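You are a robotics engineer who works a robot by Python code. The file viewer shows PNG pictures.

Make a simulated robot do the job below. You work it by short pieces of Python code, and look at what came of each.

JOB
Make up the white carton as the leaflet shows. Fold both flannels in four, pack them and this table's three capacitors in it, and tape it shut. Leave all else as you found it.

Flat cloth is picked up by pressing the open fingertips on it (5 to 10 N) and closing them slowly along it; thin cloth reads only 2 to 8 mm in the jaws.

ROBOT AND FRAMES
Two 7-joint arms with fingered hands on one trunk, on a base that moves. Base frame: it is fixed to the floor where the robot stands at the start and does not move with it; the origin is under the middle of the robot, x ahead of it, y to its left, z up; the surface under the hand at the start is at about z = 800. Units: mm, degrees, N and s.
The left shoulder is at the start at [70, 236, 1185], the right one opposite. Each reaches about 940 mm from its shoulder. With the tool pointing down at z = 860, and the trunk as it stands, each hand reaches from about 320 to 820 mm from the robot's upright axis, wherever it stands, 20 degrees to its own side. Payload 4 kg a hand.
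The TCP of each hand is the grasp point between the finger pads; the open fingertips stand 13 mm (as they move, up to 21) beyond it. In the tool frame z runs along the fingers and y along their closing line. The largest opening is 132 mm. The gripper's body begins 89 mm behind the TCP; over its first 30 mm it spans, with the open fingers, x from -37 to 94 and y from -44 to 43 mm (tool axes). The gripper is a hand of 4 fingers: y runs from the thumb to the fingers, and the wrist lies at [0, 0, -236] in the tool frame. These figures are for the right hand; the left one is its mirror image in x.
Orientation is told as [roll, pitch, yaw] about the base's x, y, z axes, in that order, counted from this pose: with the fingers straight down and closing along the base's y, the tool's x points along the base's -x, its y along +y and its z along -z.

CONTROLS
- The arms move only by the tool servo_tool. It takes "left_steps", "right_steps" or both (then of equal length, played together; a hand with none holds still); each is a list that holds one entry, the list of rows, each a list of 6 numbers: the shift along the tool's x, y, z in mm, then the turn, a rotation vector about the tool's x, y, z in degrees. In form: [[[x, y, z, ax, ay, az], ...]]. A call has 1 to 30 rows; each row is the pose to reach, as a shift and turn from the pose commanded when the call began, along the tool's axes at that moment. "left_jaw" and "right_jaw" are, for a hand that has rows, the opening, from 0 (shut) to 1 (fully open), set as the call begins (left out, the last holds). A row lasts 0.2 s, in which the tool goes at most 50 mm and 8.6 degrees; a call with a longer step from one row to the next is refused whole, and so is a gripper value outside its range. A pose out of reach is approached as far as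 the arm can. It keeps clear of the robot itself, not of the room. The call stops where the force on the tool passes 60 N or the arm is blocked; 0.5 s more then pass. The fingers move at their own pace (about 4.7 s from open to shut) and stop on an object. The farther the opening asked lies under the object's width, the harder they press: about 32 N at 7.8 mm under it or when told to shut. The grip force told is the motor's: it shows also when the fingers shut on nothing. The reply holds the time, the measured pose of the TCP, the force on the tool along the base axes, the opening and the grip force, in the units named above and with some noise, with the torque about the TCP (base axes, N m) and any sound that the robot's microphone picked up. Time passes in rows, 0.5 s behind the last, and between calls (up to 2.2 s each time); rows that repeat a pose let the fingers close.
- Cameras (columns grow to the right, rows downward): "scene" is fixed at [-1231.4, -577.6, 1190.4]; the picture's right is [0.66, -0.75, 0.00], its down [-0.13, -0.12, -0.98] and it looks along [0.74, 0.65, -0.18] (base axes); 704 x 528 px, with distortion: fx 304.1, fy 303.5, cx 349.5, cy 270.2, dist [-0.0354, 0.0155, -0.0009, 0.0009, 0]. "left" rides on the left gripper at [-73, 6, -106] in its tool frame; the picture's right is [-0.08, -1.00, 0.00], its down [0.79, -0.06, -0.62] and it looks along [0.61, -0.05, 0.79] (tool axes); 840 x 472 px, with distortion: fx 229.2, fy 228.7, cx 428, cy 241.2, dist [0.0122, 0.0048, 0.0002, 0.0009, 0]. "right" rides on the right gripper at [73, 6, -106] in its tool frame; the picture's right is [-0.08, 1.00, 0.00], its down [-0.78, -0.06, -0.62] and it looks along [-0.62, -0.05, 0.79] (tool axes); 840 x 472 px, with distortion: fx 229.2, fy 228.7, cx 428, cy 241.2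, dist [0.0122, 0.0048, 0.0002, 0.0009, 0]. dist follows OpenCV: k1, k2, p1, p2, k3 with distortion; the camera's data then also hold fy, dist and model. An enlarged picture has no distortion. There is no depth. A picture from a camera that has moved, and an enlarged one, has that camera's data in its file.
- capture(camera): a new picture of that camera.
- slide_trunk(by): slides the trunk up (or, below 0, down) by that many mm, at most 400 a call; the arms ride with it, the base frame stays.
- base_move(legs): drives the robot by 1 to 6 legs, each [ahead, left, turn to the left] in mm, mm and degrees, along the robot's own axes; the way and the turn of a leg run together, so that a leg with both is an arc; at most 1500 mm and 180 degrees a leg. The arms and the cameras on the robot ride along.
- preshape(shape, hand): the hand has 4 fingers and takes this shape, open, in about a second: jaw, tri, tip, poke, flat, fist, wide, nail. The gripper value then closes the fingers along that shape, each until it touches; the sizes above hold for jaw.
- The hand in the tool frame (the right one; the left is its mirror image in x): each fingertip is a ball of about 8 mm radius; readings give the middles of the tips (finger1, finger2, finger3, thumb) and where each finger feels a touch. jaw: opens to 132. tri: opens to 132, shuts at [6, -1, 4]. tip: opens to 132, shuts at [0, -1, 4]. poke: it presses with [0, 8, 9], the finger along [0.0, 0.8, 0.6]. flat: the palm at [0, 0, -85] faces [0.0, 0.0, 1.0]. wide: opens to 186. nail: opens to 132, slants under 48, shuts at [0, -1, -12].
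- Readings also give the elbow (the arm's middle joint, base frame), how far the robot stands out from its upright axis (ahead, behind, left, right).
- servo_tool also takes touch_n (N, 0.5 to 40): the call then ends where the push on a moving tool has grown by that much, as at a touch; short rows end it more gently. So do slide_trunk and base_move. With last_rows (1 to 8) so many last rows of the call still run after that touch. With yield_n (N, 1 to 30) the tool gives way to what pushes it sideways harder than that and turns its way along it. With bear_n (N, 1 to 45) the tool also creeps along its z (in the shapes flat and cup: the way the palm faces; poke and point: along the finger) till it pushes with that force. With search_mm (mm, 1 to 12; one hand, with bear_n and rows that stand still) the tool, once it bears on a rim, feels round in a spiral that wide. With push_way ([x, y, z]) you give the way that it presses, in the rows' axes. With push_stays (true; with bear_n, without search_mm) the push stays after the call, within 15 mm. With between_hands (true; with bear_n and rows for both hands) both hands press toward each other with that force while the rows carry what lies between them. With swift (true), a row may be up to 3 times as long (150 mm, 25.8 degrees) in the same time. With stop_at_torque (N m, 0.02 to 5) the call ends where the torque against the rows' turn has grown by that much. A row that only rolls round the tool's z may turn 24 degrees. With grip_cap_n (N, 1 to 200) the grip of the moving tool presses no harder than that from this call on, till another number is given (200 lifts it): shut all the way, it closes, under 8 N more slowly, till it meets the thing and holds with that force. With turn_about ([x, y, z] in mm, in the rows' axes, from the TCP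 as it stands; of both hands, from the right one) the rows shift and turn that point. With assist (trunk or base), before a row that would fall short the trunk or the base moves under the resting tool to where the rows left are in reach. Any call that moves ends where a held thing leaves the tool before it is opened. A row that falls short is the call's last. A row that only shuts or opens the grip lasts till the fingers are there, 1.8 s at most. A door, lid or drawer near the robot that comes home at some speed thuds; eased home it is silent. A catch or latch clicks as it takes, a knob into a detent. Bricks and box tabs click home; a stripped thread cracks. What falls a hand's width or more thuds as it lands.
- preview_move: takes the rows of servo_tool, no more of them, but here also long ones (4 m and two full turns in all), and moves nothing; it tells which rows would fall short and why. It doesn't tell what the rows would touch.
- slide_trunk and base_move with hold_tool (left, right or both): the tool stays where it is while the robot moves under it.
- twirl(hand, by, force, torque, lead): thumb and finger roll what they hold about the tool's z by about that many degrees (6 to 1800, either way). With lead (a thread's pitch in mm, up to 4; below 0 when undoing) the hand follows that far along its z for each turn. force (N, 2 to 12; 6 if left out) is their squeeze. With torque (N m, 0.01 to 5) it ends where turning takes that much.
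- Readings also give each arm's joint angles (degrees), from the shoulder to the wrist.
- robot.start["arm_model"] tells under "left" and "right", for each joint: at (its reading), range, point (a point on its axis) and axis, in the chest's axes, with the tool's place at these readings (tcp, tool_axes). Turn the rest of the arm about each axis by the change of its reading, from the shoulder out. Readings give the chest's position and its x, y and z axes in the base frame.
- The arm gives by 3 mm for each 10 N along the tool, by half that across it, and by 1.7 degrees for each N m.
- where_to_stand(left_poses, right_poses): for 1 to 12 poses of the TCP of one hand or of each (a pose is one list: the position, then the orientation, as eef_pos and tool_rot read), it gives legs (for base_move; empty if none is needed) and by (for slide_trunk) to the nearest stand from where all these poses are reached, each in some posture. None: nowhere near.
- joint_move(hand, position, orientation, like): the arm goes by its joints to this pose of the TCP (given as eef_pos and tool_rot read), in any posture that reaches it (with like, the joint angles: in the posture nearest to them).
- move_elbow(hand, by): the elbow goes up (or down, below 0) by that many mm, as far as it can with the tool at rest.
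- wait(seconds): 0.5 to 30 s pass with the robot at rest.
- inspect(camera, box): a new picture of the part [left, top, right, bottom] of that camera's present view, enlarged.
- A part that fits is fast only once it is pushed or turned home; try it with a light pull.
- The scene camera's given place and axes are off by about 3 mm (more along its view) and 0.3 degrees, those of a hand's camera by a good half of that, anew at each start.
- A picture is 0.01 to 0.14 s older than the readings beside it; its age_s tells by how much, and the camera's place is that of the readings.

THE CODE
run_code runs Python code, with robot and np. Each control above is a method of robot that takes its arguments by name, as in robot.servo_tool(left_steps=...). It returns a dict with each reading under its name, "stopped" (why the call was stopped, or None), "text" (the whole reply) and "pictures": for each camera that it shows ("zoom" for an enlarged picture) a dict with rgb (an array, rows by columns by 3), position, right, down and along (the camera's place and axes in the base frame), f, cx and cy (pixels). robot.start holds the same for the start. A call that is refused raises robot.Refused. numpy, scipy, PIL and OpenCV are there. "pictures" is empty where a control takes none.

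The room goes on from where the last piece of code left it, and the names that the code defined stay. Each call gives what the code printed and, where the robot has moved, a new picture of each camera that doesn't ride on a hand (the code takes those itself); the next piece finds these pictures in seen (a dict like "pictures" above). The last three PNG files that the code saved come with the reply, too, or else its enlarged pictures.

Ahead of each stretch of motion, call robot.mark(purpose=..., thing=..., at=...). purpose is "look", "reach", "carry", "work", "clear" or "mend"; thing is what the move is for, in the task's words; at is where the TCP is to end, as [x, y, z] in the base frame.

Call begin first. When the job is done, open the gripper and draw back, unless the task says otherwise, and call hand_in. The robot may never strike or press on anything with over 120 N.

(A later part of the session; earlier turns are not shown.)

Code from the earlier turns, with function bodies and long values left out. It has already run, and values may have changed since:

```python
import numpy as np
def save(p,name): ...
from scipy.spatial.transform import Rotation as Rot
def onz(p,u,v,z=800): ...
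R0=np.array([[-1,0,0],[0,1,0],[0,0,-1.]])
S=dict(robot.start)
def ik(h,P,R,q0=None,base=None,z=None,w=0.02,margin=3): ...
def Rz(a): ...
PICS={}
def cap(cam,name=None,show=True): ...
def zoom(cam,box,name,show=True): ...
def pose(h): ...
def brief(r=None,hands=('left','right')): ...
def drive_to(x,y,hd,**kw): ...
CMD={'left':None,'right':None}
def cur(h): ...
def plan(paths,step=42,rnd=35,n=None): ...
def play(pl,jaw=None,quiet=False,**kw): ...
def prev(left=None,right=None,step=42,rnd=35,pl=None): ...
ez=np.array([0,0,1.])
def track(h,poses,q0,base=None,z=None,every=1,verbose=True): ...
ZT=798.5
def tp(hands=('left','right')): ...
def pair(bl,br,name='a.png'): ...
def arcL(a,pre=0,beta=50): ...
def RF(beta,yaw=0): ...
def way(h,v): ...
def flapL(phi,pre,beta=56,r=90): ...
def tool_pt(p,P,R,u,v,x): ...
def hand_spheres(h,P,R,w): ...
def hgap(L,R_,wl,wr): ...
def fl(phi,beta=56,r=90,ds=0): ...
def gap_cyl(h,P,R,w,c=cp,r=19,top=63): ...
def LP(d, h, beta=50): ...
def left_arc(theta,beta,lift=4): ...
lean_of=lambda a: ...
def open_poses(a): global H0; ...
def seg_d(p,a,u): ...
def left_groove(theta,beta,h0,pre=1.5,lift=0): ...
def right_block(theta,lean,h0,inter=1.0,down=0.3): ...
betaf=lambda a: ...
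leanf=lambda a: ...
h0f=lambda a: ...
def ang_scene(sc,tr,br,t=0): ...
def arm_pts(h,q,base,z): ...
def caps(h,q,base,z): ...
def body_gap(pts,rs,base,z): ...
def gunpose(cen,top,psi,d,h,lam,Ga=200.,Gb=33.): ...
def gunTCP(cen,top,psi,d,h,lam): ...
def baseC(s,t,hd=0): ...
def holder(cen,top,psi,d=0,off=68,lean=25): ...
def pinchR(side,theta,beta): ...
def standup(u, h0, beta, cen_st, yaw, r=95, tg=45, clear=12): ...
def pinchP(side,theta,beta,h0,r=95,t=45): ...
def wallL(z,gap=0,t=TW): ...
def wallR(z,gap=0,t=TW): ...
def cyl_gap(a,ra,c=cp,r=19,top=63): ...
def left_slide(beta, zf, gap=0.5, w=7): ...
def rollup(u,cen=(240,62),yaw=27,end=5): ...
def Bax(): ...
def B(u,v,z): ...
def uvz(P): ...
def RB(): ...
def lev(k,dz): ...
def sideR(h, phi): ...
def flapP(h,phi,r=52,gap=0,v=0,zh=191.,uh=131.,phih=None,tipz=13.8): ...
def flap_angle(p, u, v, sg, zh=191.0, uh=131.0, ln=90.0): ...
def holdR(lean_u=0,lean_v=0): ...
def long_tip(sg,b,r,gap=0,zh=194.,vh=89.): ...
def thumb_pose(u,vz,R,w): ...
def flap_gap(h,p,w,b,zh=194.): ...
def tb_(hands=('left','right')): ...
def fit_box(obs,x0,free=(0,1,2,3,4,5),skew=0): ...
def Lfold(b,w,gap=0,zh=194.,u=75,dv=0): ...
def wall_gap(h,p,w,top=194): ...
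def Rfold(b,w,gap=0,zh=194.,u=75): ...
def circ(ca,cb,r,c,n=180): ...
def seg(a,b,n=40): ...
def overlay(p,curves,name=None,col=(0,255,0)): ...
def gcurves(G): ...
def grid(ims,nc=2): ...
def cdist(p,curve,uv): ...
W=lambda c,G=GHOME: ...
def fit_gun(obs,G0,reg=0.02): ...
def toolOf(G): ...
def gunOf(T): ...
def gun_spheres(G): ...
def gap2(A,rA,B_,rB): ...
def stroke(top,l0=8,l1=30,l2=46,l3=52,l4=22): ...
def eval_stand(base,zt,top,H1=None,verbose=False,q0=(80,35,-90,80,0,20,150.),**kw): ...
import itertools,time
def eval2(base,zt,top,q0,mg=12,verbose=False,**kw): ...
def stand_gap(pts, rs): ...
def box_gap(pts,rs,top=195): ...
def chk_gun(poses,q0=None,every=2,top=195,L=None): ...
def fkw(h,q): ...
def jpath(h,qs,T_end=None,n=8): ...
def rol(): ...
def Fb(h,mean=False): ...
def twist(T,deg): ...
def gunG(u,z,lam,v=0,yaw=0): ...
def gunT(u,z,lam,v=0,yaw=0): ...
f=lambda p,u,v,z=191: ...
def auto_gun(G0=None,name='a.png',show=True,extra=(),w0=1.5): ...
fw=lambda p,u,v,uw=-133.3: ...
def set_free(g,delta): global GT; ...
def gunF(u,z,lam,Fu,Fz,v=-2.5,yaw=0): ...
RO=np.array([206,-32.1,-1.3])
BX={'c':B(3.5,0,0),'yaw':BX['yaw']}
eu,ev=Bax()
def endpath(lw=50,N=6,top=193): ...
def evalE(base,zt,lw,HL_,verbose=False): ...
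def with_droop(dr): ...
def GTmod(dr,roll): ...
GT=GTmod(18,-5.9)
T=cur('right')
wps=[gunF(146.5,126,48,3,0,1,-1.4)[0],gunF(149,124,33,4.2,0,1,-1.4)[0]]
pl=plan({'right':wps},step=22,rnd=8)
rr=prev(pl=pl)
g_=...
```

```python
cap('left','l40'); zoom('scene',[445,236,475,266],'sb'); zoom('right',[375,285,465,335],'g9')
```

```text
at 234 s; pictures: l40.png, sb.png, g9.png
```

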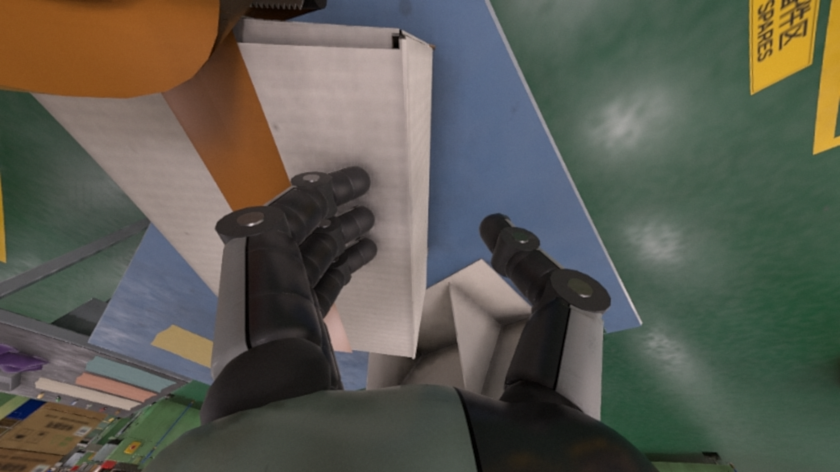

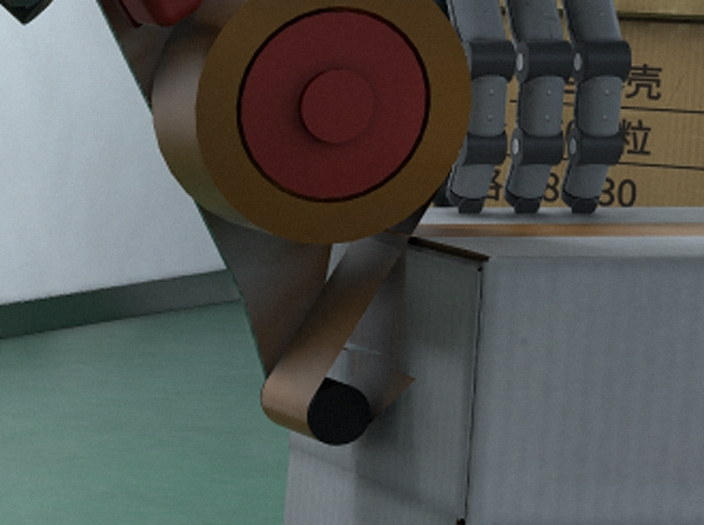

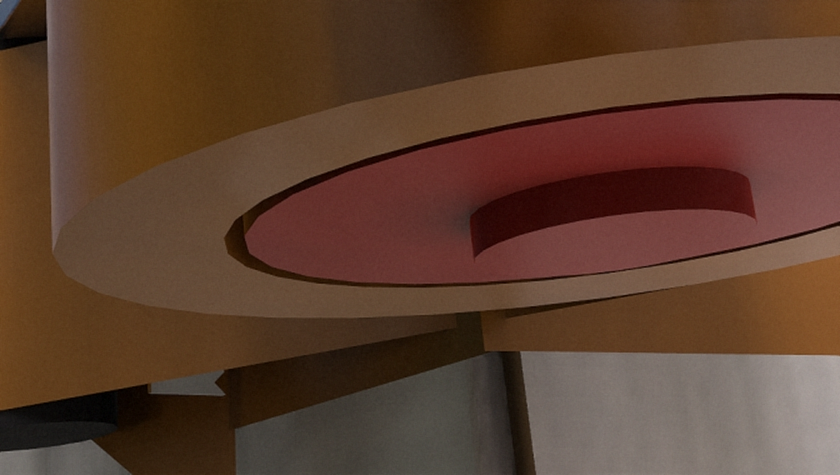

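```python
l40=PICS['l40']; f4=lambda p,u,v,z=194: uvz(onz(p,u,v,ZT+z)).round(1)
zoom('left',[220,0,450,130],'a1'); zoom('left',[310,300,440,375],'a2')
print([f4(l40,u,v).tolist() for u,v in((238,42),(399,49),(412,357),(352,352),(290,180),(163,94),(219,298))])
```

```text
[[120.7, 26.4, 194.0], [123.9, 92.8, 194.0], [-128.1, 105.5, 194.0], [-137.1, 38.8, 194.0], [62.1, 29.3, 194.0], [98.3, -20.0, 194.0], [-67.3, -78.0, 194.0]]
at 234 s; pictures: a1.png, a2.png
```

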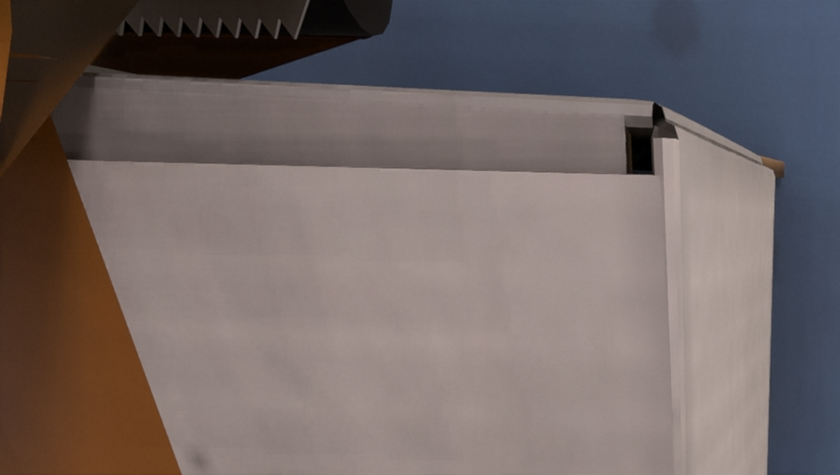

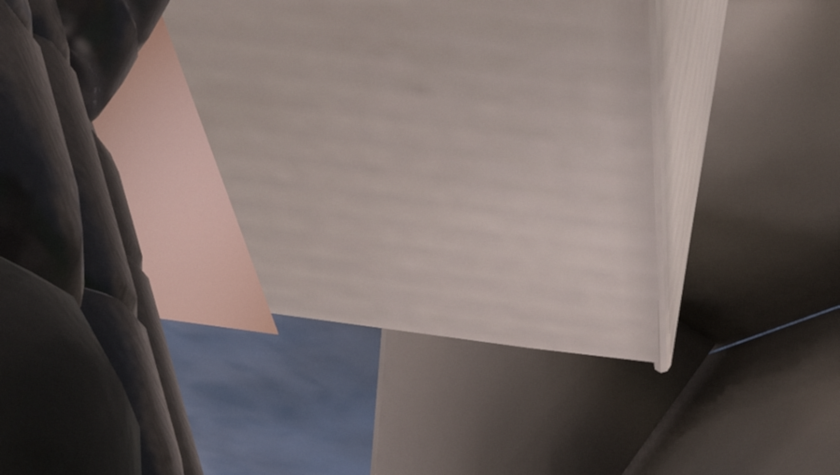

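```python
BX={'c':B(-4.3,8.0,0),'yaw':BX['yaw']+2.8}; eu,ev=Bax(); tb_()
set_free(g_,-13); GT=(np.array([0,-2,0.8]),GT[1]); print(np.degrees(Rot.from_matrix(R0.T@GT[1]).as_rotvec()))
wps=[gunF(153,148,36,0.5,0,0,-1.4)[0],gunF(147.5,156,31,3.5,0,0,-1.4)[0]]
pl=plan({'right':wps},step=18,rnd=6); chk_gun(pl['right'],every=3); rr=prev(pl=pl)
if 'every row' in rr['text']:
    robot.mark(purpose='work',thing='cut the tape',at=[float(x) for x in wps[-1][0]])
    r=play(pl); print(rol(),Fb('right'),Fb('left')); print(S['right_fingertips'])
    g_=auto_gun(G0=(pose('right')[0],pose('right')[1]@GT[1]@Rz(-10)),w0=6,show=False); zoom('scene',[445,232,480,267],'sb'); zoom('left',[170,0,400,130],'a1')
```

```text
left [ 47.3 105.9 203.6] [[72.6, 68.0, 202.8], [49.4, 68.6, 202.8], [26.8, 67.1, 202.7], [44.8, 145.6, 194.1]]
  right [242.3   3.7 316.2] [[244.3, 16.3, 342.6], [231.0, 6.7, 325.2], [218.8, -2.2, 308.7], [254.5, 7.8, 301.4]]
[-4.8 24.   0.3]
0 [ 502.  178. 1118.] [  94    7 -102  123  -10  -60  148] 0 roller [112.   3. 154.] stand 290 box -30 cap 447 left 39 body 115 low 146
3 [ 506.  169. 1145.] [ 92   9 -93 124 -23 -58 157] 0 roller [111.  -1. 175.] stand 292 box -20 cap 448 left 42 body 123 low 168
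4 [ 509.  165. 1149.] [ 93  10 -93 123 -23 -57 156] 0 roller [103.  -1. 181.] stand 286 box -20 cap 443 left 36 body 128 low 174
every row is in reach
right fingertips at the last pose, as now bent (base frame): [[517.0, 172.0, 1174.0], [518.0, 157.0, 1157.0], [519.0, 142.0, 1139.0], [503.0, 176.0, 1133.0]]
t 235.5 stopped=None base=[-1.7, 182.8, -32.8] chestz=1238.0
 R P[508.3, 165.5, 1147.6] rpy[71.2, 42.6, -81.4] F[-2.3, 2.6, -3.5] M[0.55, 0.67, -0.11] w17.2 g32.4 q[84, 10, -85, 124, -27, -58, 151]
  >> left_touch: [[-24.4, 39.1, 15.4], [-0.3, 38.7, 15.4], [22.3, 37.4, 14.9], -] | right_touch: [[23.8, 11.8, 4.8], [0.8, 7.3, 3.9], [-21.5, 4.8, 3.4], [-1.2, -14.9, 4.3]] | right joints allow a turn about the tool's z of: [90.0, -170.0] | heard: snap
(array([108.5,  -0.5, 176.4]), 43.7) (array([ 3.5,  0.1, -3.5]), array([ 0.1,  0.9, -0.1])) (array([-0.6, -0.7, 15.5]), array([0.6, 0. , 0.1]))
[[23.4, 17.0, 4.6], [0.7, 12.1, 4.4], [-22.4, 10.8, 4.9], [0.1, -21.1, 3.2]]
gun in tool [-0.3 -2.2  1.3] [ -7.6  24.7 -13.4] rms 1.21 | roller [152.5   5.9 152.5] lam 29.9 axis off (u,z) deg [ 0.3 -1.3]
at 235 s; pictures: scene, sb.png, a1.png
```

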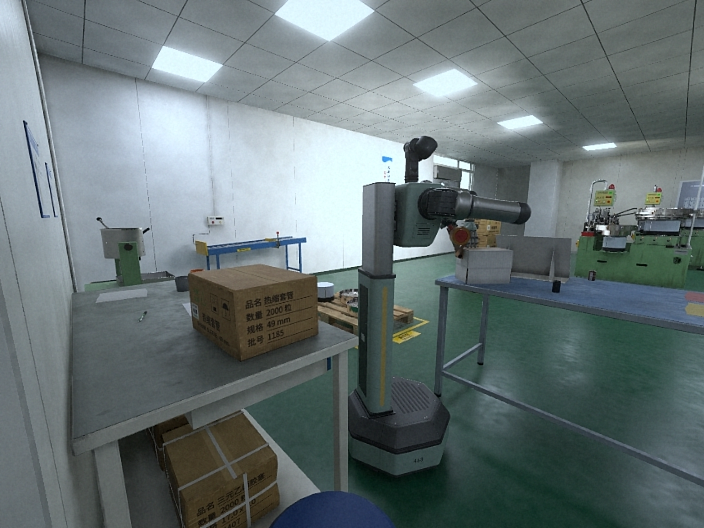

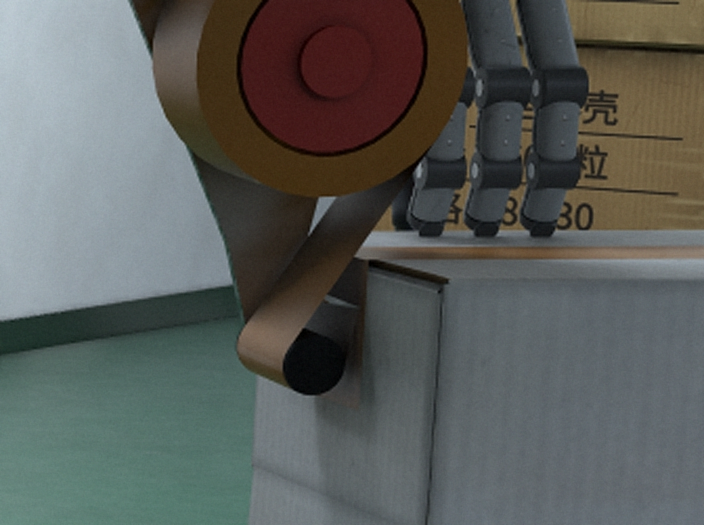

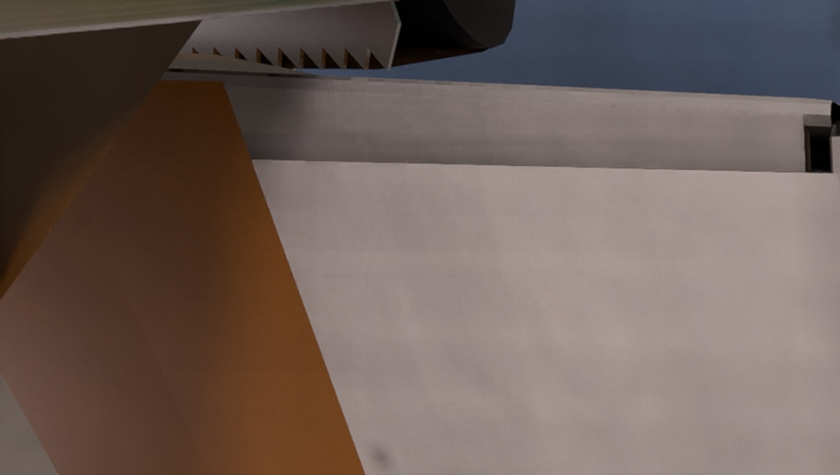

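```python
set_free(g_,-13.5); GT=(np.array([0,-2,0.8]),GT[1]); print(np.degrees(Rot.from_matrix(R0.T@GT[1]).as_rotvec()))
def evalP(base,zt,poses,HL_,q0,verbose=False,mg=5):
    q=np.array(q0,float); ql,el,erl=ik('left',*HL_,q0=S['left_joint angles'],base=base,z=zt,margin=4); b,rb=caps('left',ql,base,zt); h2,r2=hand_spheres('left',*HL_,58); E=[];bg=ag=sg=1e9; el4=999
    for T,d in poses:
        q,e,er=ik('right',*T,q0=q,base=base,z=zt,margin=mg); E.append(round(e+3*er)); el4=min(el4,q[3])
        a,ra=caps('right',q,base,zt); hs,hr_=hand_spheres('right',*T,20); gs,gr=gun_spheres((gunOf(T)[0],gunOf(T)[1]@Rz(d))); A_=np.vstack([a[3:],hs,gs]); rA=np.r_[ra[3:],hr_,gr]
        g0=body_gap(A_[4:],rA[4:],base,zt)+15; g=gap2(A_,rA,np.vstack([b,h2]),np.r_[rb,r2]); s_=stand_gap(A_,rA); bg=min(bg,g0); ag=min(ag,g); sg=min(sg,s_)
        if verbose: print(uvz(T[0]).round(),round(d,1),q.round().astype(int),E[-1],'body',round(g0),'left',round(g),'stand',round(s_))
    return max(E),round(el+3*erl),round(bg),round(ag),round(sg),round(el4),ql.round().astype(int).tolist()
RP=[gunF(-110,205,12,0,8,0,0),gunF(-145,185,-20,-6,0,0,0),gunF(-145,145,-22,-6,0,0,0)]
CUT=[gunF(-100,206,-30,0,2,0,0),gunF(-100,207,-52,0,3,0,0)]
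for bb in itertools.product((160,220,280),(-470,-520),(-35,-25,-15)):
    print(bb,evalP(baseC(*bb),1240,RP,pose('left'),[70,20,-40,90,-60,-20,155]),evalP(baseC(*bb),1240,CUT,pose('left'),[70,20,-40,60,-60,0,155])[:6])
```

```text
[-4.7 25.4 -0.1]
(160, -470, -35) (49, 125, 218, 77, 36, 34, [136, 80, -143, 99, -80, 18, 9]) (77, 125, 248, 117, 40, 31)
(160, -470, -25) (1, 29, 234, 111, 36, 11, [141, 71, -143, 107, -80, 20, 13]) (30, 29, 264, 117, 40, 9)
(160, -470, -15) (0, 0, 235, 115, 36, 44, [129, 56, -133, 102, -76, 25, 12]) (0, 0, 273, 117, 40, 16)
(160, -520, -35) (93, 99, 223, 102, 36, 36, [137, 79, -143, 91, -80, 19, 2]) (123, 99, 247, 117, 40, 33)
(160, -520, -25) (39, 4, 241, 115, 36, 13, [139, 66, -143, 97, -80, 23, 6]) (69, 4, 258, 117, 40, 10)
(160, -520, -15) (6, 0, 251, 115, 36, 9, [126, 49, -134, 89, -74, 29, 6]) (36, 0, 284, 117, 40, 9)
(220, -470, -35) (40, 76, 232, 78, 36, 22, [140, 75, -143, 109, -80, 18, 22]) (70, 76, 254, 117, 40, 20)
(220, -470, -25) (4, 0, 243, 115, 36, 9, [136, 66, -136, 110, -80, 21, 21]) (35, 0, 275, 117, 40, 9)
(220, -470, -15) (0, 0, 246, 115, 36, 41, [126, 50, -129, 103, -73, 26, 21]) (4, 0, 288, 117, 40, 10)
(220, -520, -35) (82, 57, 236, 103, 36, 25, [140, 75, -143, 100, -80, 19, 13]) (113, 57, 254, 117, 40, 23)
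(220, -520, -25) (41, 0, 249, 115, 36, 10, [131, 61, -134, 98, -79, 24, 14]) (73, 0, 263, 117, 40, 10)
(220, -520, -15) (9, 0, 261, 115, 36, 9, [123, 44, -130, 90, -72, 29, 14]) (40, 0, 292, 117, 40, 9)
(280, -470, -35) (42, 22, 243, 106, 36, 13, [144, 72, -143, 115, -80, 19, 30]) (75, 22, 257, 117, 40, 10)
(280, -470, -25) (10, 0, 254, 115, 36, 9, [129, 59, -129, 110, -76, 22, 29]) (43, 0, 283, 117, 40, 9)
(280, -470, -15) (0, 0, 263, 115, 36, 35, [122, 43, -125, 102, -71, 26, 28]) (12, 0, 301, 117, 40, 9)
(280, -520, -35) (82, 7, 249, 115, 36, 16, [142, 69, -143, 105, -80, 21, 22]) (115, 7, 258, 117, 40, 14)
(280, -520, -25) (47, 0, 259, 115, 36, 9, [127, 54, -131, 98, -75, 25, 22]) (80, 0, 274, 117, 40, 10)
(280, -520, -15) (15, 0, 274, 115, 36, 9, [120, 37, -127, 89, -71, 30, 20]) (48, 0, 300, 117, 40, 9)
at 235 s; pictures: none, as the robot has not moved
```

```python
for bb in itertools.product((130,170,210),(-440,-470),(-10,-4,3)):
    print(bb,evalP(baseC(*bb),1240,RP,pose('left'),[70,20,-40,90,-60,-20,155]),evalP(baseC(*bb),1240,CUT,pose('left'),[70,20,-40,60,-60,0,155])[:6])
```

```text
(130, -440, -10) (24, 0, 208, 115, 36, 64, [129, 55, -132, 104, -75, 25, 11]) (14, 0, 248, 117, 40, 50)
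(130, -440, -4) (40, 0, 207, 115, 36, 72, [125, 45, -129, 99, -72, 28, 11]) (29, 0, 246, 117, 40, 58)
(130, -440, 3) (56, 0, 207, 115, 36, 81, [121, 34, -127, 93, -70, 31, 9]) (44, 0, 246, 117, 40, 67)
(130, -470, -10) (0, 0, 225, 115, 36, 53, [127, 51, -133, 97, -74, 27, 8]) (0, 0, 264, 117, 40, 33)
(130, -470, -4) (21, 0, 222, 115, 36, 62, [123, 41, -130, 92, -71, 30, 7]) (12, 0, 263, 117, 40, 47)
(130, -470, 3) (40, 0, 224, 115, 36, 72, [119, 29, -128, 84, -69, 34, 5]) (30, 0, 265, 117, 40, 57)
(170, -440, -10) (28, 0, 216, 115, 36, 63, [127, 51, -129, 106, -73, 25, 17]) (19, 0, 261, 117, 40, 48)
(170, -440, -4) (43, 0, 217, 115, 36, 71, [123, 41, -127, 100, -71, 28, 16]) (33, 0, 263, 117, 40, 55)
(170, -440, 3) (58, 0, 216, 115, 36, 79, [119, 30, -124, 93, -69, 31, 14]) (47, 0, 267, 117, 40, 64)
(170, -470, -10) (5, 0, 228, 115, 36, 53, [125, 47, -130, 98, -73, 27, 14]) (0, 0, 273, 117, 40, 29)
(170, -470, -4) (25, 0, 231, 115, 36, 62, [121, 37, -127, 92, -70, 30, 13]) (16, 0, 277, 117, 40, 46)
(170, -470, 3) (43, 0, 234, 115, 36, 70, [118, 26, -125, 85, -69, 33, 10]) (33, 0, 282, 117, 40, 54)
(210, -440, -10) (28, 0, 227, 115, 36, 62, [125, 46, -127, 106, -71, 26, 23]) (20, 0, 276, 117, 40, 46)
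(210, -440, -4) (43, 0, 228, 115, 36, 69, [121, 37, -124, 100, -70, 28, 21]) (33, 0, 282, 117, 40, 53)
(210, -440, 3) (57, 0, 227, 115, 36, 76, [118, 26, -121, 93, -69, 31, 19]) (47, 0, 290, 117, 40, 60)
(210, -470, -10) (7, 0, 238, 115, 36, 52, [123, 43, -127, 98, -71, 28, 19]) (1, 0, 284, 117, 40, 25)
(210, -470, -4) (25, 0, 242, 115, 36, 60, [120, 33, -125, 92, -70, 30, 17]) (17, 0, 292, 117, 40, 44)
(210, -470, 3) (42, 0, 245, 115, 36, 68, [117, 22, -123, 84, -69, 33, 14]) (32, 0, 301, 117, 40, 52)
at 235 s; pictures: none, as the robot has not moved
```

```python
wps=[gunF(172,168,32,0,0,0,0)[0],gunF(160,232,24,0,0,0,0)[0],gunF(70,240,8,0,0,0,0)[0]]
pl=plan({'right':wps},step=40); chk_gun(pl['right'],every=3); rr=prev(pl=pl)
def ride(T,b0,b1,u):
    # straight-ish interpolation of the base pose
    b=np.array(b0)+(np.array(b1)-np.array(b0))*u; Rr=Rz(b[2]-b0[2]); return (np.array([b[0],b[1],0])+Rr@(T[0]-[b0[0],b0[1],0]),Rr@T[1]),b
b0=S['robot x, y, heading']; b1=baseC(160,-475,-13); ql=np.array(S['left_joint angles']); qr=track('right',pl['right'],S['right_joint angles'],verbose=False)[1][-1]
for u in np.linspace(0,1,6):
    T,b=ride(wps[-1],b0,b1,u); ql,e,er=ik('left',*pose('left'),q0=ql,base=b,z=1240); lb,lr=caps('left',ql,b,1240); h2,r2=hand_spheres('left',*pose('left'),60)
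    a,ra=caps('right',qr,b,1240); hs,hr_=hand_spheres('right',*T,20); gs,gr=gun_spheres(gunOf(T)); A_=np.vstack([a[3:],hs,gs]); rA=np.r_[ra[3:],hr_,gr]; G=gunOf(T)
    print(round(u,1),uvz(G[0]+G[1]@RO).round(),round(e,1),'left',round(gap2(A_,rA,np.vstack([lb,h2]),np.r_[lr,r2])),'stand',round(stand_gap(A_,rA)))
```

```text
0 [ 504.  169. 1152.] [ 84   9 -83 124 -32 -58 154] 0 roller [117.   3. 178.] stand 295 box -20 cap 455 left 42 body 123 low 171
3 [ 516.  155. 1222.] [ 66  -6 -44 116 -80 -51 169] 0 roller [147.  -0. 225.] stand 317 box 25 cap 433 left 48 body 159 low 218
6 [ 589.   76. 1244.] [ 69  -3 -33  97 -76 -36 160] 0 roller [ 87.  -0. 237.] stand 252 box 34 cap 436 left 24 body 234 low 229
8 [ 617.   47. 1248.] [ 71  -3 -31  87 -76 -31 157] 0 roller [ 63.  -0. 240.] stand 230 box 37 cap 431 left 22 body 246 low 232
every row is in reach
right fingertips at the last pose, as now bent (base frame): [[637.0, 43.0, 1266.0], [628.0, 37.0, 1245.0], [622.0, 31.0, 1224.0], [607.0, 62.0, 1240.0]]
0.0 [ 63.  -0. 240.] 0.0 left 22 stand 230
0.2 [ 31.   7. 240.] 0.0 left 13 stand 202
0.4 [ -0.  13. 240.] 0.0 left 18 stand 176
0.6 [-30.  18. 240.] 0.0 left 38 stand 152
0.8 [-60.  23. 240.] 0.0 left 63 stand 129
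1.0 [-88.  26. 240.] 0.0 left 88 stand 109
at 235 s; pictures: scene
```

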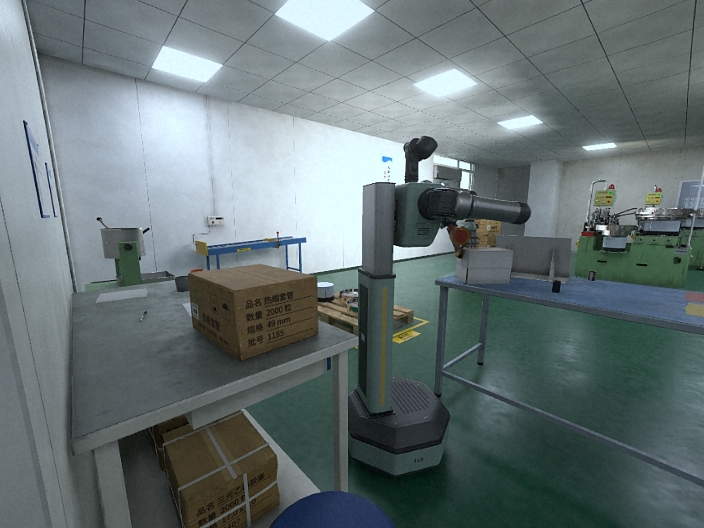

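```python
wps=[gunF(172,168,32,0,0,0,0)[0],gunF(160,235,24,0,0,-12,0)[0],gunF(0,240,8,0,0,-30,0)[0]]
pl=plan({'right':wps},step=40); rr=prev(pl=pl)
if 'every row' in rr['text']:
    robot.mark(purpose='mend',thing='finish the tape on the other end wall',at=[float(x) for x in gunF(-165,150,-20,0,0,0,0)[0][0]])
    r=play(pl); print(rol(),Fb('right'),Fb('left'))
    r=drive_to(*b1,hold_tool='left'); CMD['left']=CMD['right']=None; brief(r); print(rol())
    g_=auto_gun(w0=3); save(PICS['gh'],'r.png'); cap('left','l41')
```

```text
every row is in reach
right fingertips at the last pose, as now bent (base frame): [[663.0, -28.0, 1266.0], [654.0, -35.0, 1245.0], [648.0, -41.0, 1223.0], [633.0, -9.0, 1239.0]]
t 239.0 stopped=None base=[-1.7, 182.8, -32.8] chestz=1240.0
 R P[642.7, -26.2, 1244.3] rpy[23.4, 63.0, -120.0] F[0.2, 0.4, -3.5] M[-0.03, 0.17, -0.04] w17.6 g31.3 q[76, 6, -36, 80, -70, -18, 152]
  >> left_touch: [[-22.2, 38.4, 14.9], [0.0, 40.5, 14.8], [22.5, 38.0, 14.0], -] | right_touch: [[23.1, 8.6, 3.1], [-0.6, 8.5, 3.9], [-23.1, 6.2, 4.8], [0.2, -14.5, 4.3]] | right joints allow a turn about the tool's z of: [30.0, -360.0]
(array([ -5. , -32.8, 236.6]), 9.3) (array([ 0.2,  0.4, -3.5]), array([ 0.1,  0.1, -0. ])) (array([-0.8,  0.4, 15.1]), array([ 0.6,  0.2, -0. ]))
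t 245.3 stopped=None base=[112.7, -43.2, -19.7] chestz=1239.3
 L P[708.8, 108.7, 1002.6] rpy[6.5, -0.2, 130.5] F[0.7, -1.1, 14.7] M[-0.24, 0.5, 0.14] w59.2 g0.1 q[127, 52, -131, 100, -75, 26, 13]
 R P[784.2, -110.5, 1244.2] rpy[23.4, 63.0, -107.3] F[0.1, 0.4, -3.3] M[-0.09, 0.19, -0.06] w17.6 g32.5 q[76, 6, -36, 80, -70, -18, 152]
  >> left_touch: [[-23.5, 35.6, 14.0], -, [22.4, 36.5, 14.1], -] | right_touch: [[23.2, 10.8, 2.7], [0.2, 8.2, 4.0], [-22.4, 5.6, 4.8], [0.0, -15.5, 3.9]]
(array([-163.1,   12.9,  236.5]), 9.1)
gun in tool [-0.1 -3.7  0.3] [-5.3 25.7 -6.1] rms 0.29 | roller [-140.1    9.7  237.3] lam 3.2 axis off (u,z) deg [-12.3  -0.2]
at 245 s; pictures: scene, a.png, r.png, l41.png
```

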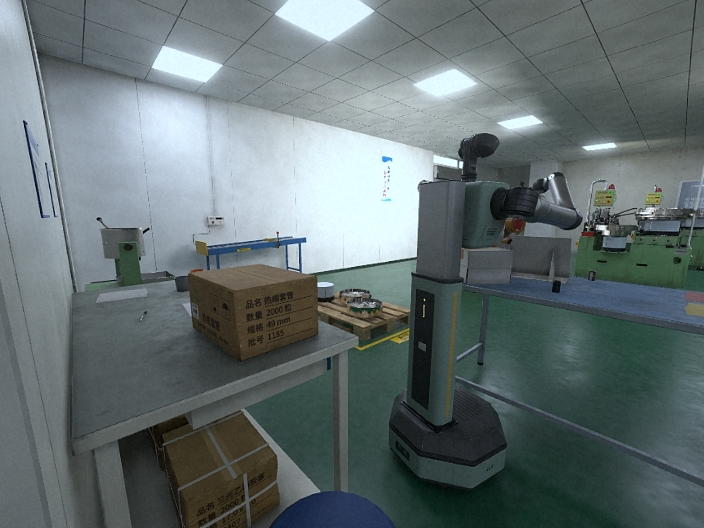

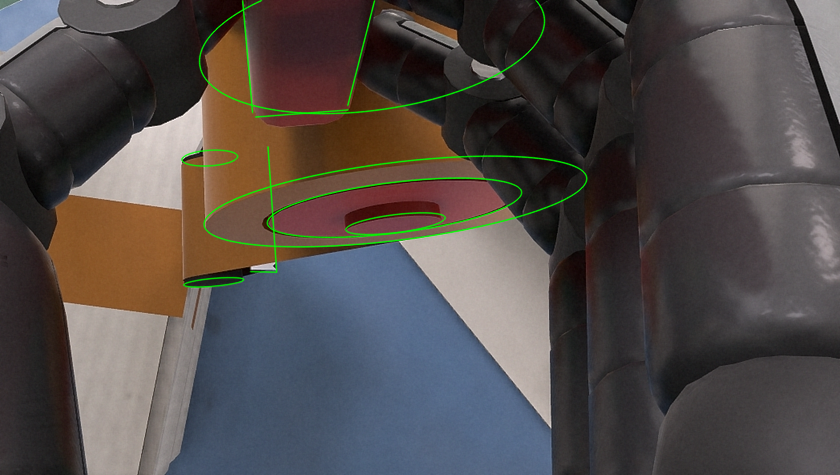

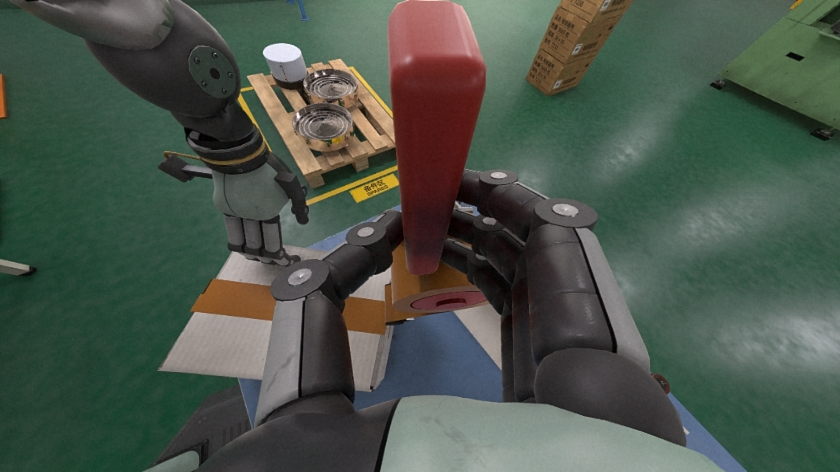

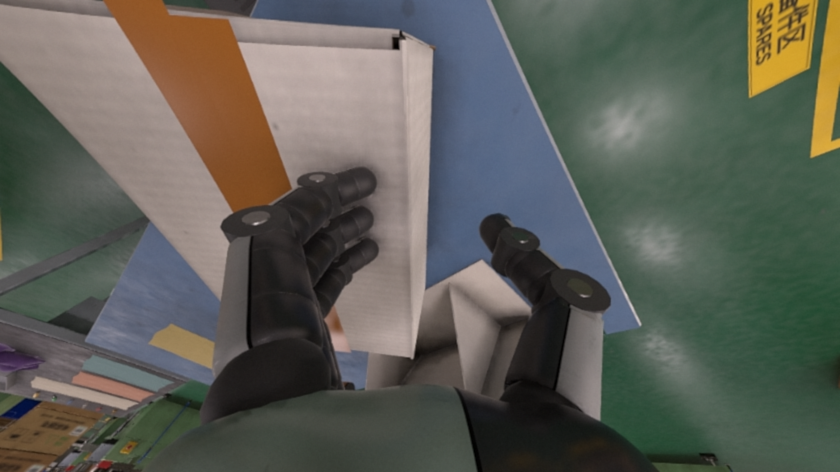

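```python
gz=PICS['gz']; print('tape near edge',f(gz,65,302,193),f(gz,182,318,193),'far edge',f(gz,65,195,193),'wall top',f(gz,188,330,188),f(gz,165,440,188))
GT=(np.array([0,-2.5,0.6]),g_[1])   # as it now hangs
wps=[gunT(-168,215,-6,0,-1.4),gunT(-162,150,-22,0,-1.4)]
pl=plan({'right':wps},step=36); chk_gun(pl['right'],every=3); rr=prev(pl=pl)
if 'every row' in rr['text']:
    r=play(pl); print(rol(),Fb('right'),Fb('left'))
    g_=auto_gun(w0=3); save(PICS['gh'],'r.png')
```

```text
tape near edge [-79.1 -27.8 193. ] [-132.6  -27.8  193. ] far edge [-66.   19.5 193. ] wall top [-136.   -32.2  188. ] [-134.8  -76.6  188. ]
0 [ 788. -117. 1241.] [ 76   6 -36  79 -70 -18 152] 0 roller [-144.    9.  235.] stand 72 box 33 cap 307 left 149 body 270 low 226
3 [ 815. -164. 1209.] [ 72   8 -35  77 -68 -23 159] 0 roller [-165.    0.  210.] stand 48 box 26 cap 295 left 176 body 274 low 200
6 [ 842. -197. 1137.] [ 69   8 -33  64 -65 -15 156] 0 roller [-162.    0.  156.] stand 28 box 18 cap 276 left 182 body 279 low 144
7 [ 845. -201. 1127.] [ 68   8 -33  62 -65 -13 155] 0 roller [-162.   -0.  150.] stand 26 box 18 cap 271 left 184 body 280 low 138
every row is in reach
right fingertips at the last pose, as now bent (base frame): [[868.0, -208.0, 1141.0], [855.0, -208.0, 1122.0], [843.0, -208.0, 1102.0], [834.0, -183.0, 1131.0]]
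t 247.4 stopped=None base=[112.7, -43.2, -19.7] chestz=1239.3
 R P[845.4, -200.9, 1126.5] rpy[-30.5, 59.5, -169.0] F[0.1, 0.2, -3.7] M[-0.12, 0.02, -0.03] w17.2 g31.8 q[68, 8, -32, 63, -66, -14, 156]
  >> left_touch: [[-24.5, 37.1, 14.0], -, [22.4, 39.1, 13.9], -] | right_touch: [[22.6, 8.6, 3.1], [-0.1, 8.4, 3.4], [-23.0, 7.2, 5.0], [0.1, -13.9, 4.4]] | right joints allow a turn about the tool's z of: [40.0, -360.0]
(array([-162.1,   -0. ,  149.5]), -22.0) (array([ 0.1,  0.2, -3.7]), array([ 0.1, -0.1, -0. ])) (array([-1.7,  0.5, 14.5]), array([0.6, 0.2, 0. ]))
gun in tool [ 0.1 -3.4  0.4] [-5.  25.5 -4.8] rms 0.25 | roller [-165.5   -1.1  147.4] lam -20.7 axis off (u,z) deg [1.3 0.2]
at 247 s; pictures: scene, a.png, r.png
```

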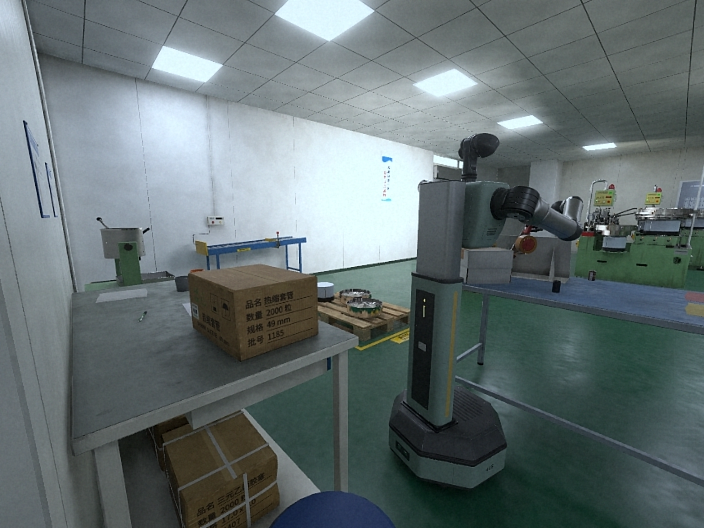

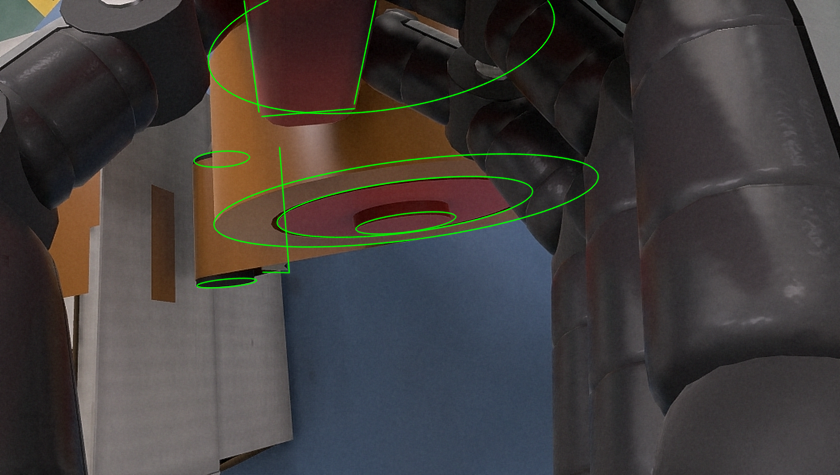

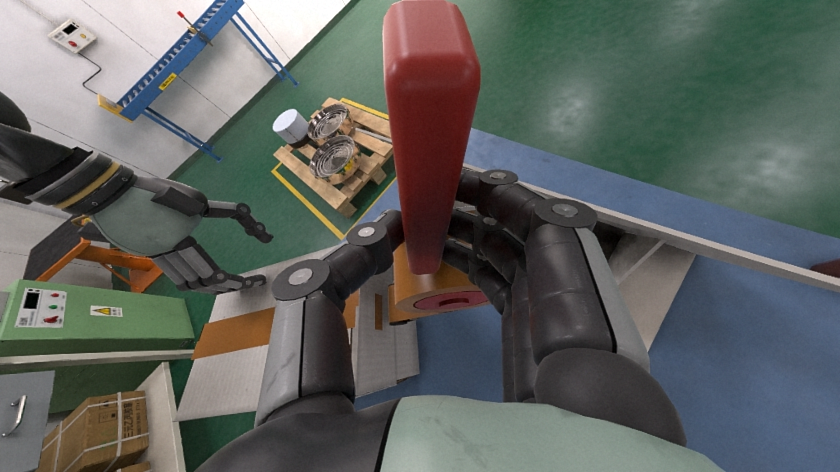

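```python
gz=PICS['gz']
print('bottom',f(gz,291,440,0),f(gz,283,280,0),'top',f(gz,99,300,188),f(gz,95,460,188))
for uw in(-135.5,): print([fw(gz,u,v,uw).tolist() for u,v in((152,185),(174,191),(151,300),(175,302),(218,400))])
print('top tape',f(gz,88,293,193),f(gz,103,168,193))
set_free(g_,-5.1); GT=(np.array([0,-2.5,0.6]),GT[1]); print(np.degrees(Rot.from_matrix(R0.T@GT[1]).as_rotvec()))
VS=-3.5
wps=[gunF(-148,144,-22,0.8,0,VS,-1.4)[0],gunF(-148,147,-20,-5.4,0,VS,-1.4)[0]]
print(gunF(-148,147,-20,-5.4,0,VS,-1.4)[1])
pl=plan({'right':wps},step=18,rnd=6); chk_gun(pl['right'],every=3); rr=prev(pl=pl)
```

```text
bottom [-129.6  -94.7    0. ] [-133.8  -10.     0. ] top [-131.5  -31.5  188. ] [-130.7  -83.1  188. ]
[[-135.5, 17.7, 155.0], [-135.5, 18.8, 135.3], [-135.5, -30.4, 157.5], [-135.5, -30.1, 137.6], [-135.5, -70.0, 100.9]]
top tape [-130.1  -29.1  193. ] [-135.9   17.   193. ]
[-3.8 25.7  0.3]
15.979387243755472
0 [ 843. -199. 1126.] [ 68   7 -32  62 -66 -14 156] 0 roller [-177.   -2.  140.] stand 22 box 33 cap 269 left 200 body 279 low 128
3 [ 832. -192. 1122.] [ 67   7 -29  62 -68 -12 161] 0 roller [-139.   -3.  150.] stand 42 box -4 cap 263 left 164 body 277 low 137
6 [ 830. -189. 1126.] [ 68   6 -27  57 -71  -9 166] 0 roller [-111.   -3.  173.] stand 53 box -20 cap 265 left 134 body 279 low 158
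8 [ 829. -188. 1127.] [ 68   5 -26  55 -72  -8 167] 0 roller [-102.   -2.  182.] stand 57 box -20 cap 266 left 123 body 280 low 166
every row is in reach
right fingertips at the last pose, as now bent (base frame): [[854.0, -198.0, 1133.0], [838.0, -193.0, 1117.0], [821.0, -190.0, 1101.0], [820.0, -173.0, 1137.0]]
at 247 s; pictures: scene
```

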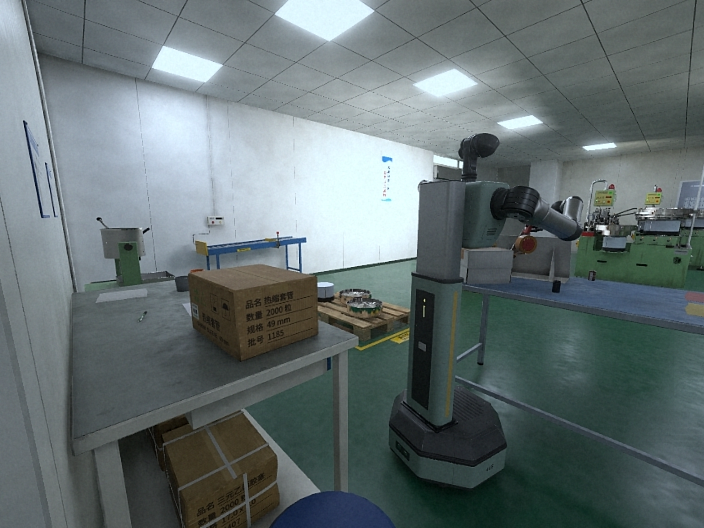

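```python
VS=-5.5
wps=[gunF(-146,139,-23,0.8,0,VS,-1.4)[0],gunF(-146,147,-22,-5.6,0,VS,-1.4)[0],gunF(-146,180,-21,-5.6,0,VS,-1.4)[0]]
pl=plan({'right':wps},step=13,rnd=6); print(len(pl['right'])); rr=prev(pl=pl)
if 'every row' in rr['text']:
    robot.mark(purpose='mend',thing='finish the tape on the other end wall',at=[float(x) for x in wps[-1][0]])
    r=play(pl); print(rol(),Fb('right'),Fb('left'))
    g_=auto_gun(G0=(pose('right')[0],pose('right')[1]@GT[1]@Rz(14)),w0=3); zoom('right',[400,270,490,340],'g9')
```

```text
15
every row is in reach
right fingertips at the last pose, as now bent (base frame): [[853.0, -200.0, 1164.0], [837.0, -195.0, 1148.0], [820.0, -191.0, 1133.0], [820.0, -175.0, 1169.0]]
t 250.9 stopped=None base=[112.7, -43.2, -19.7] chestz=1239.4
 R P[828.6, -192.0, 1158.1] rpy[-56.1, 45.7, 170.3] F[2.5, -2.7, -4.1] M[-0.7, -0.53, -0.11] w17.6 g32.3 q[71, 5, -25, 56, -74, -9, 170]
  >> left_touch: [[-23.9, 42.2, 15.5], [-1.3, 39.0, 13.9], [22.2, 40.4, 14.9], -] | right_touch: [[21.9, 3.1, 2.8], [-1.5, 8.3, 4.1], [-24.3, 14.9, 7.4], [0.6, -15.2, 2.5]] | right joints allow a turn about the tool's z of: [10.0, -360.0]
(array([-104. ,   -6. ,  213.3]), -36.1) (array([-3.7, -0. , -4.1]), array([ 0.1, -0.9, -0.1])) (array([ 1.2, -0.9, 15.6]), array([0.6, 0.1, 0. ]))
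gun in tool [-4.1 -1.3  1.2] [ 1.2 31.3 12.7] rms 0.78 | roller [-141.7   11.3  180.2] lam -22.6 axis off (u,z) deg [ 5.6 -3.5]
at 251 s; pictures: scene, a.png, g9.png
```

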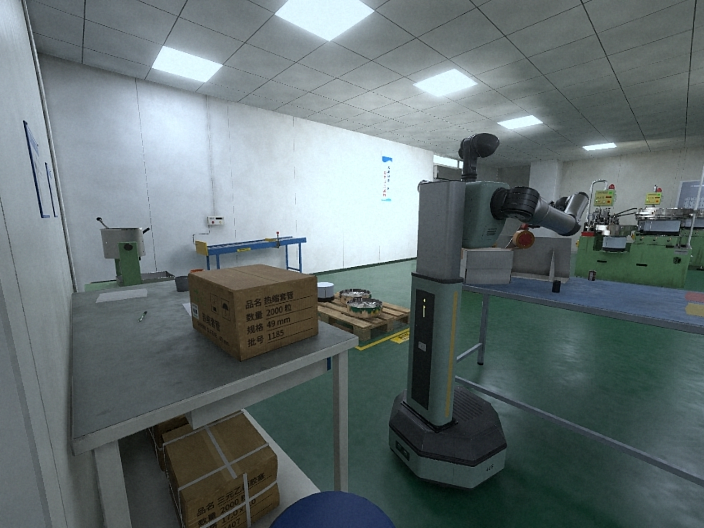

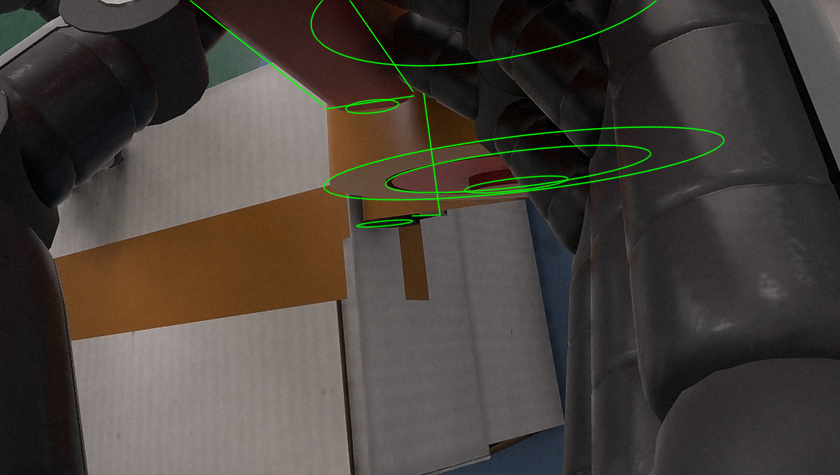

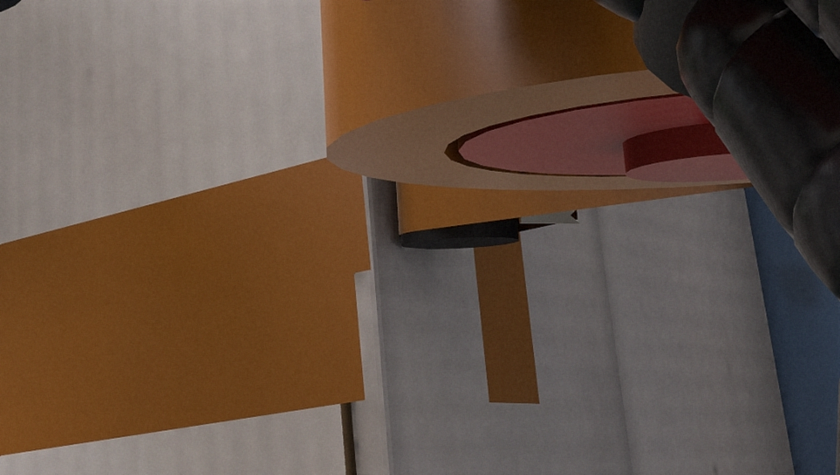

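```python
gz=PICS['gz']; g9=PICS['g9']
print('bottom',f(gz,562,425,0),f(gz,527,201,0),'top',f(g9,388,470,188),f(g9,371,200,188))
print([fw(g9,u,v,-131).tolist() for u,v in((490,402),(539,403),(402,245),(625,400))])
print('tape near edge',f(gz,73,341,193),f(gz,346,299,193),'far',f(gz,55,257,193),f(gz,325,186,193))
g_=auto_gun(G0=(pose('right')[0],pose('right')[1]@g_[1]),w0=3,extra=[('roller',[(363,223),(419,219),(390,227)])]); save(PICS['gh'],'r.png'); cap('left','l42')
```

```text
bottom [-120.2 -109.2    0. ] [-132.1   15.7    0. ] top [-124.5  -56.4  188. ] [-129.2   -5.4  188. ]
[[-131.0, -44.8, 158.2], [-131.0, -44.8, 138.8], [-131.0, -14.4, 181.8], [-131.0, -43.8, 99.8]]
tape near edge [ 69.7 -35.1 193. ] [-124.   -43.9  193. ] far [ 91.4  14.8 193. ] [-120.3    4.6  193. ]
gun in tool [-4.2 -0.9  1.6] [ 1.8 31.2 13.2] rms 0.78 | roller [-143.8   11.1  178.6] lam -22.0 axis off (u,z) deg [ 6.  -3.1]
at 251 s; pictures: a.png, r.png, l42.png
```

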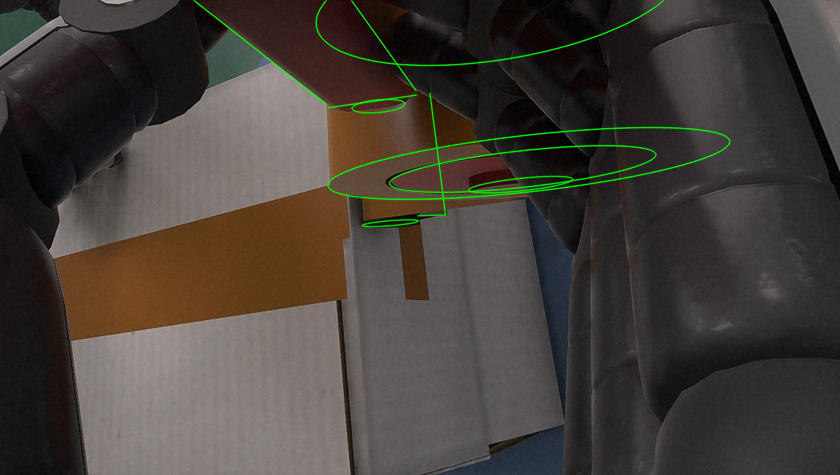

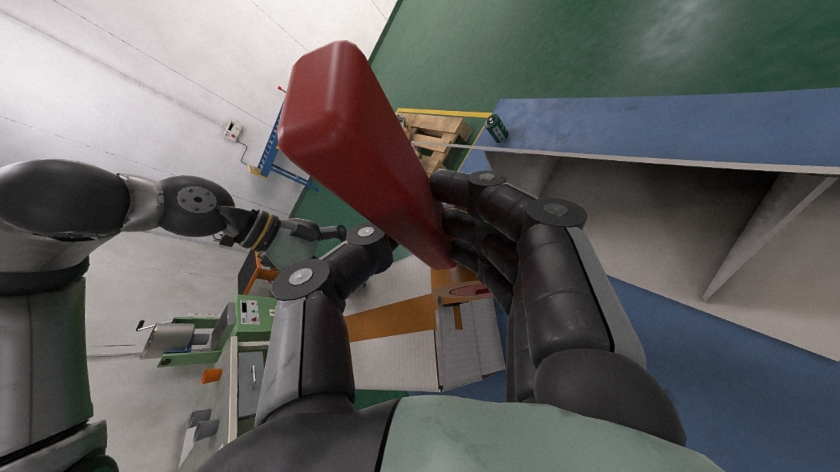

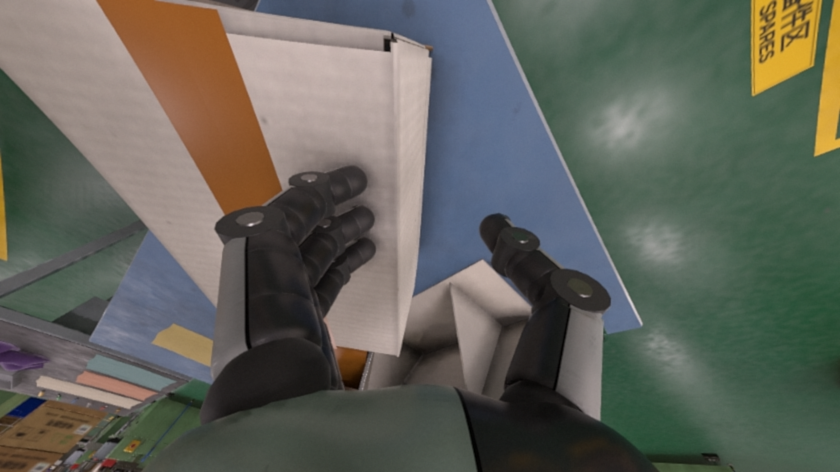

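```python
l42=PICS['l42']; print([f4(l42,u,v).tolist() for u,v in((227,35),(385,51),(398,354),(281,190),(230,208),(97,2))])
BXold=dict(BX); BX={'c':B(3.5,-12.5,0),'yaw':BX['yaw']-2.9}; eu,ev=Bax(); tb_()
print('check',[f4(l42,u,v).tolist() for u,v in((227,35),(385,51),(398,354))],f(gz,73,341,193),f(gz,346,299,193),f(g9,388,470,188),f(g9,371,200,188))
set_free(g_,12.5); GT_now=(np.array([0,-2,0.8]),GT[1].copy()); print(np.degrees(Rot.from_matrix(R0.T@GT_now[1]).as_rotvec()))
HC=(B(15,0,207),holdR(0,0)); b0=S['robot x, y, heading']
for dr in (4,10,16):
    GT=GTmod(dr,-2)
    RP=[gunF(-10,165,9,0,0,-122,0),gunF(-110,205,12,0,8,0,0),gunF(-145,185,-20,-6,0,0,0),gunF(-145,145,-22,-6,0,0,0)]
    print(dr,evalP(b0,1240,RP,HC,S['right_joint angles'],True,mg=2))
GT=GT_now
```

```text
[[126.8, 20.1, 194.0], [124.4, 85.5, 194.0], [-125.5, 77.9, 194.0], [58.6, 16.2, 194.0], [42.4, -24.7, 194.0], [133.0, -27.9, 194.0]]
  left [ 51.  116.9 204.2] [[73.5, 75.5, 202.5], [51.2, 78.2, 203.8], [28.1, 77.9, 203.2], [50.8, 156.6, 194.6]]
  right [-256.6   14.6  359.6] [[-275.9, 26.2, 369.9], [-266.8, 17.6, 349.6], [-258.2, 8.7, 329.7], [-239.0, 18.9, 370.1]]
check [[124.8, 26.4, 194.0], [125.7, 91.7, 194.0], [-124.3, 96.8, 194.0]] [ 65.  -25.9 193. ] [-128.9  -24.9  193. ] [-130.1  -37.4  188. ] [-132.1   13.8  188. ]
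[-1.6 31.1  1. ]
[ -11. -124.  374.] -1.9 [ 22  11 -25 142 -54 -43 144] 0 body 101 left 37 stand 273
[-100.   -2.  414.] -0.8 [ 39   2 -27 113 -48 -38 132] 0 body 167 left 31 stand 127
[-247.   -2.  366.] 17.6 [ 45   0  -9  85 -61 -21 165] 0 body 210 left 120 stand 59
[-253.   -2.  323.] 17.5 [ 41   0  -9  82 -59 -18 161] 0 body 201 left 129 stand 55
4 (0, 0, 101, 31, 55, 82, [125, 41, -122, 115, -72, 20, 39])
[ -11. -124.  374.] -1.9 [ 30   6 -22 142 -76 -48 164] 0 body 116 left 37 stand 273
[-100.   -2.  414.] -0.8 [ 44   0 -25 112 -59 -44 140] 0 body 177 left 29 stand 127
[-247.   -2.  366.] 17.6 [ 50  -1  -6  79 -69 -23 167] 0 body 227 left 120 stand 59
[-254.   -2.  323.] 17.5 [ 46  -1  -6  76 -67 -20 162] 0 body 219 left 129 stand 55
10 (0, 0, 116, 29, 55, 76, [125, 41, -122, 115, -72, 20, 39])
[ -11. -124.  374.] -1.9 [ 34   6 -23 141 -82 -49 170] 15 body 125 left 37 stand 273
[-100.   -2.  414.] -0.8 [ 50  -1 -25 110 -69 -48 151] 0 body 194 left 26 stand 127
[-247.   -2.  367.] 17.6 [ 55   0  -6  73 -75 -23 168] 0 body 245 left 120 stand 59
[-254.   -2.  323.] 17.5 [ 52   0  -6  70 -73 -21 164] 0 body 238 left 129 stand 55
16 (15, 0, 125, 26, 55, 70, [125, 41, -122, 115, -72, 20, 39])
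at 251 s; pictures: none, as the robot has not moved
```

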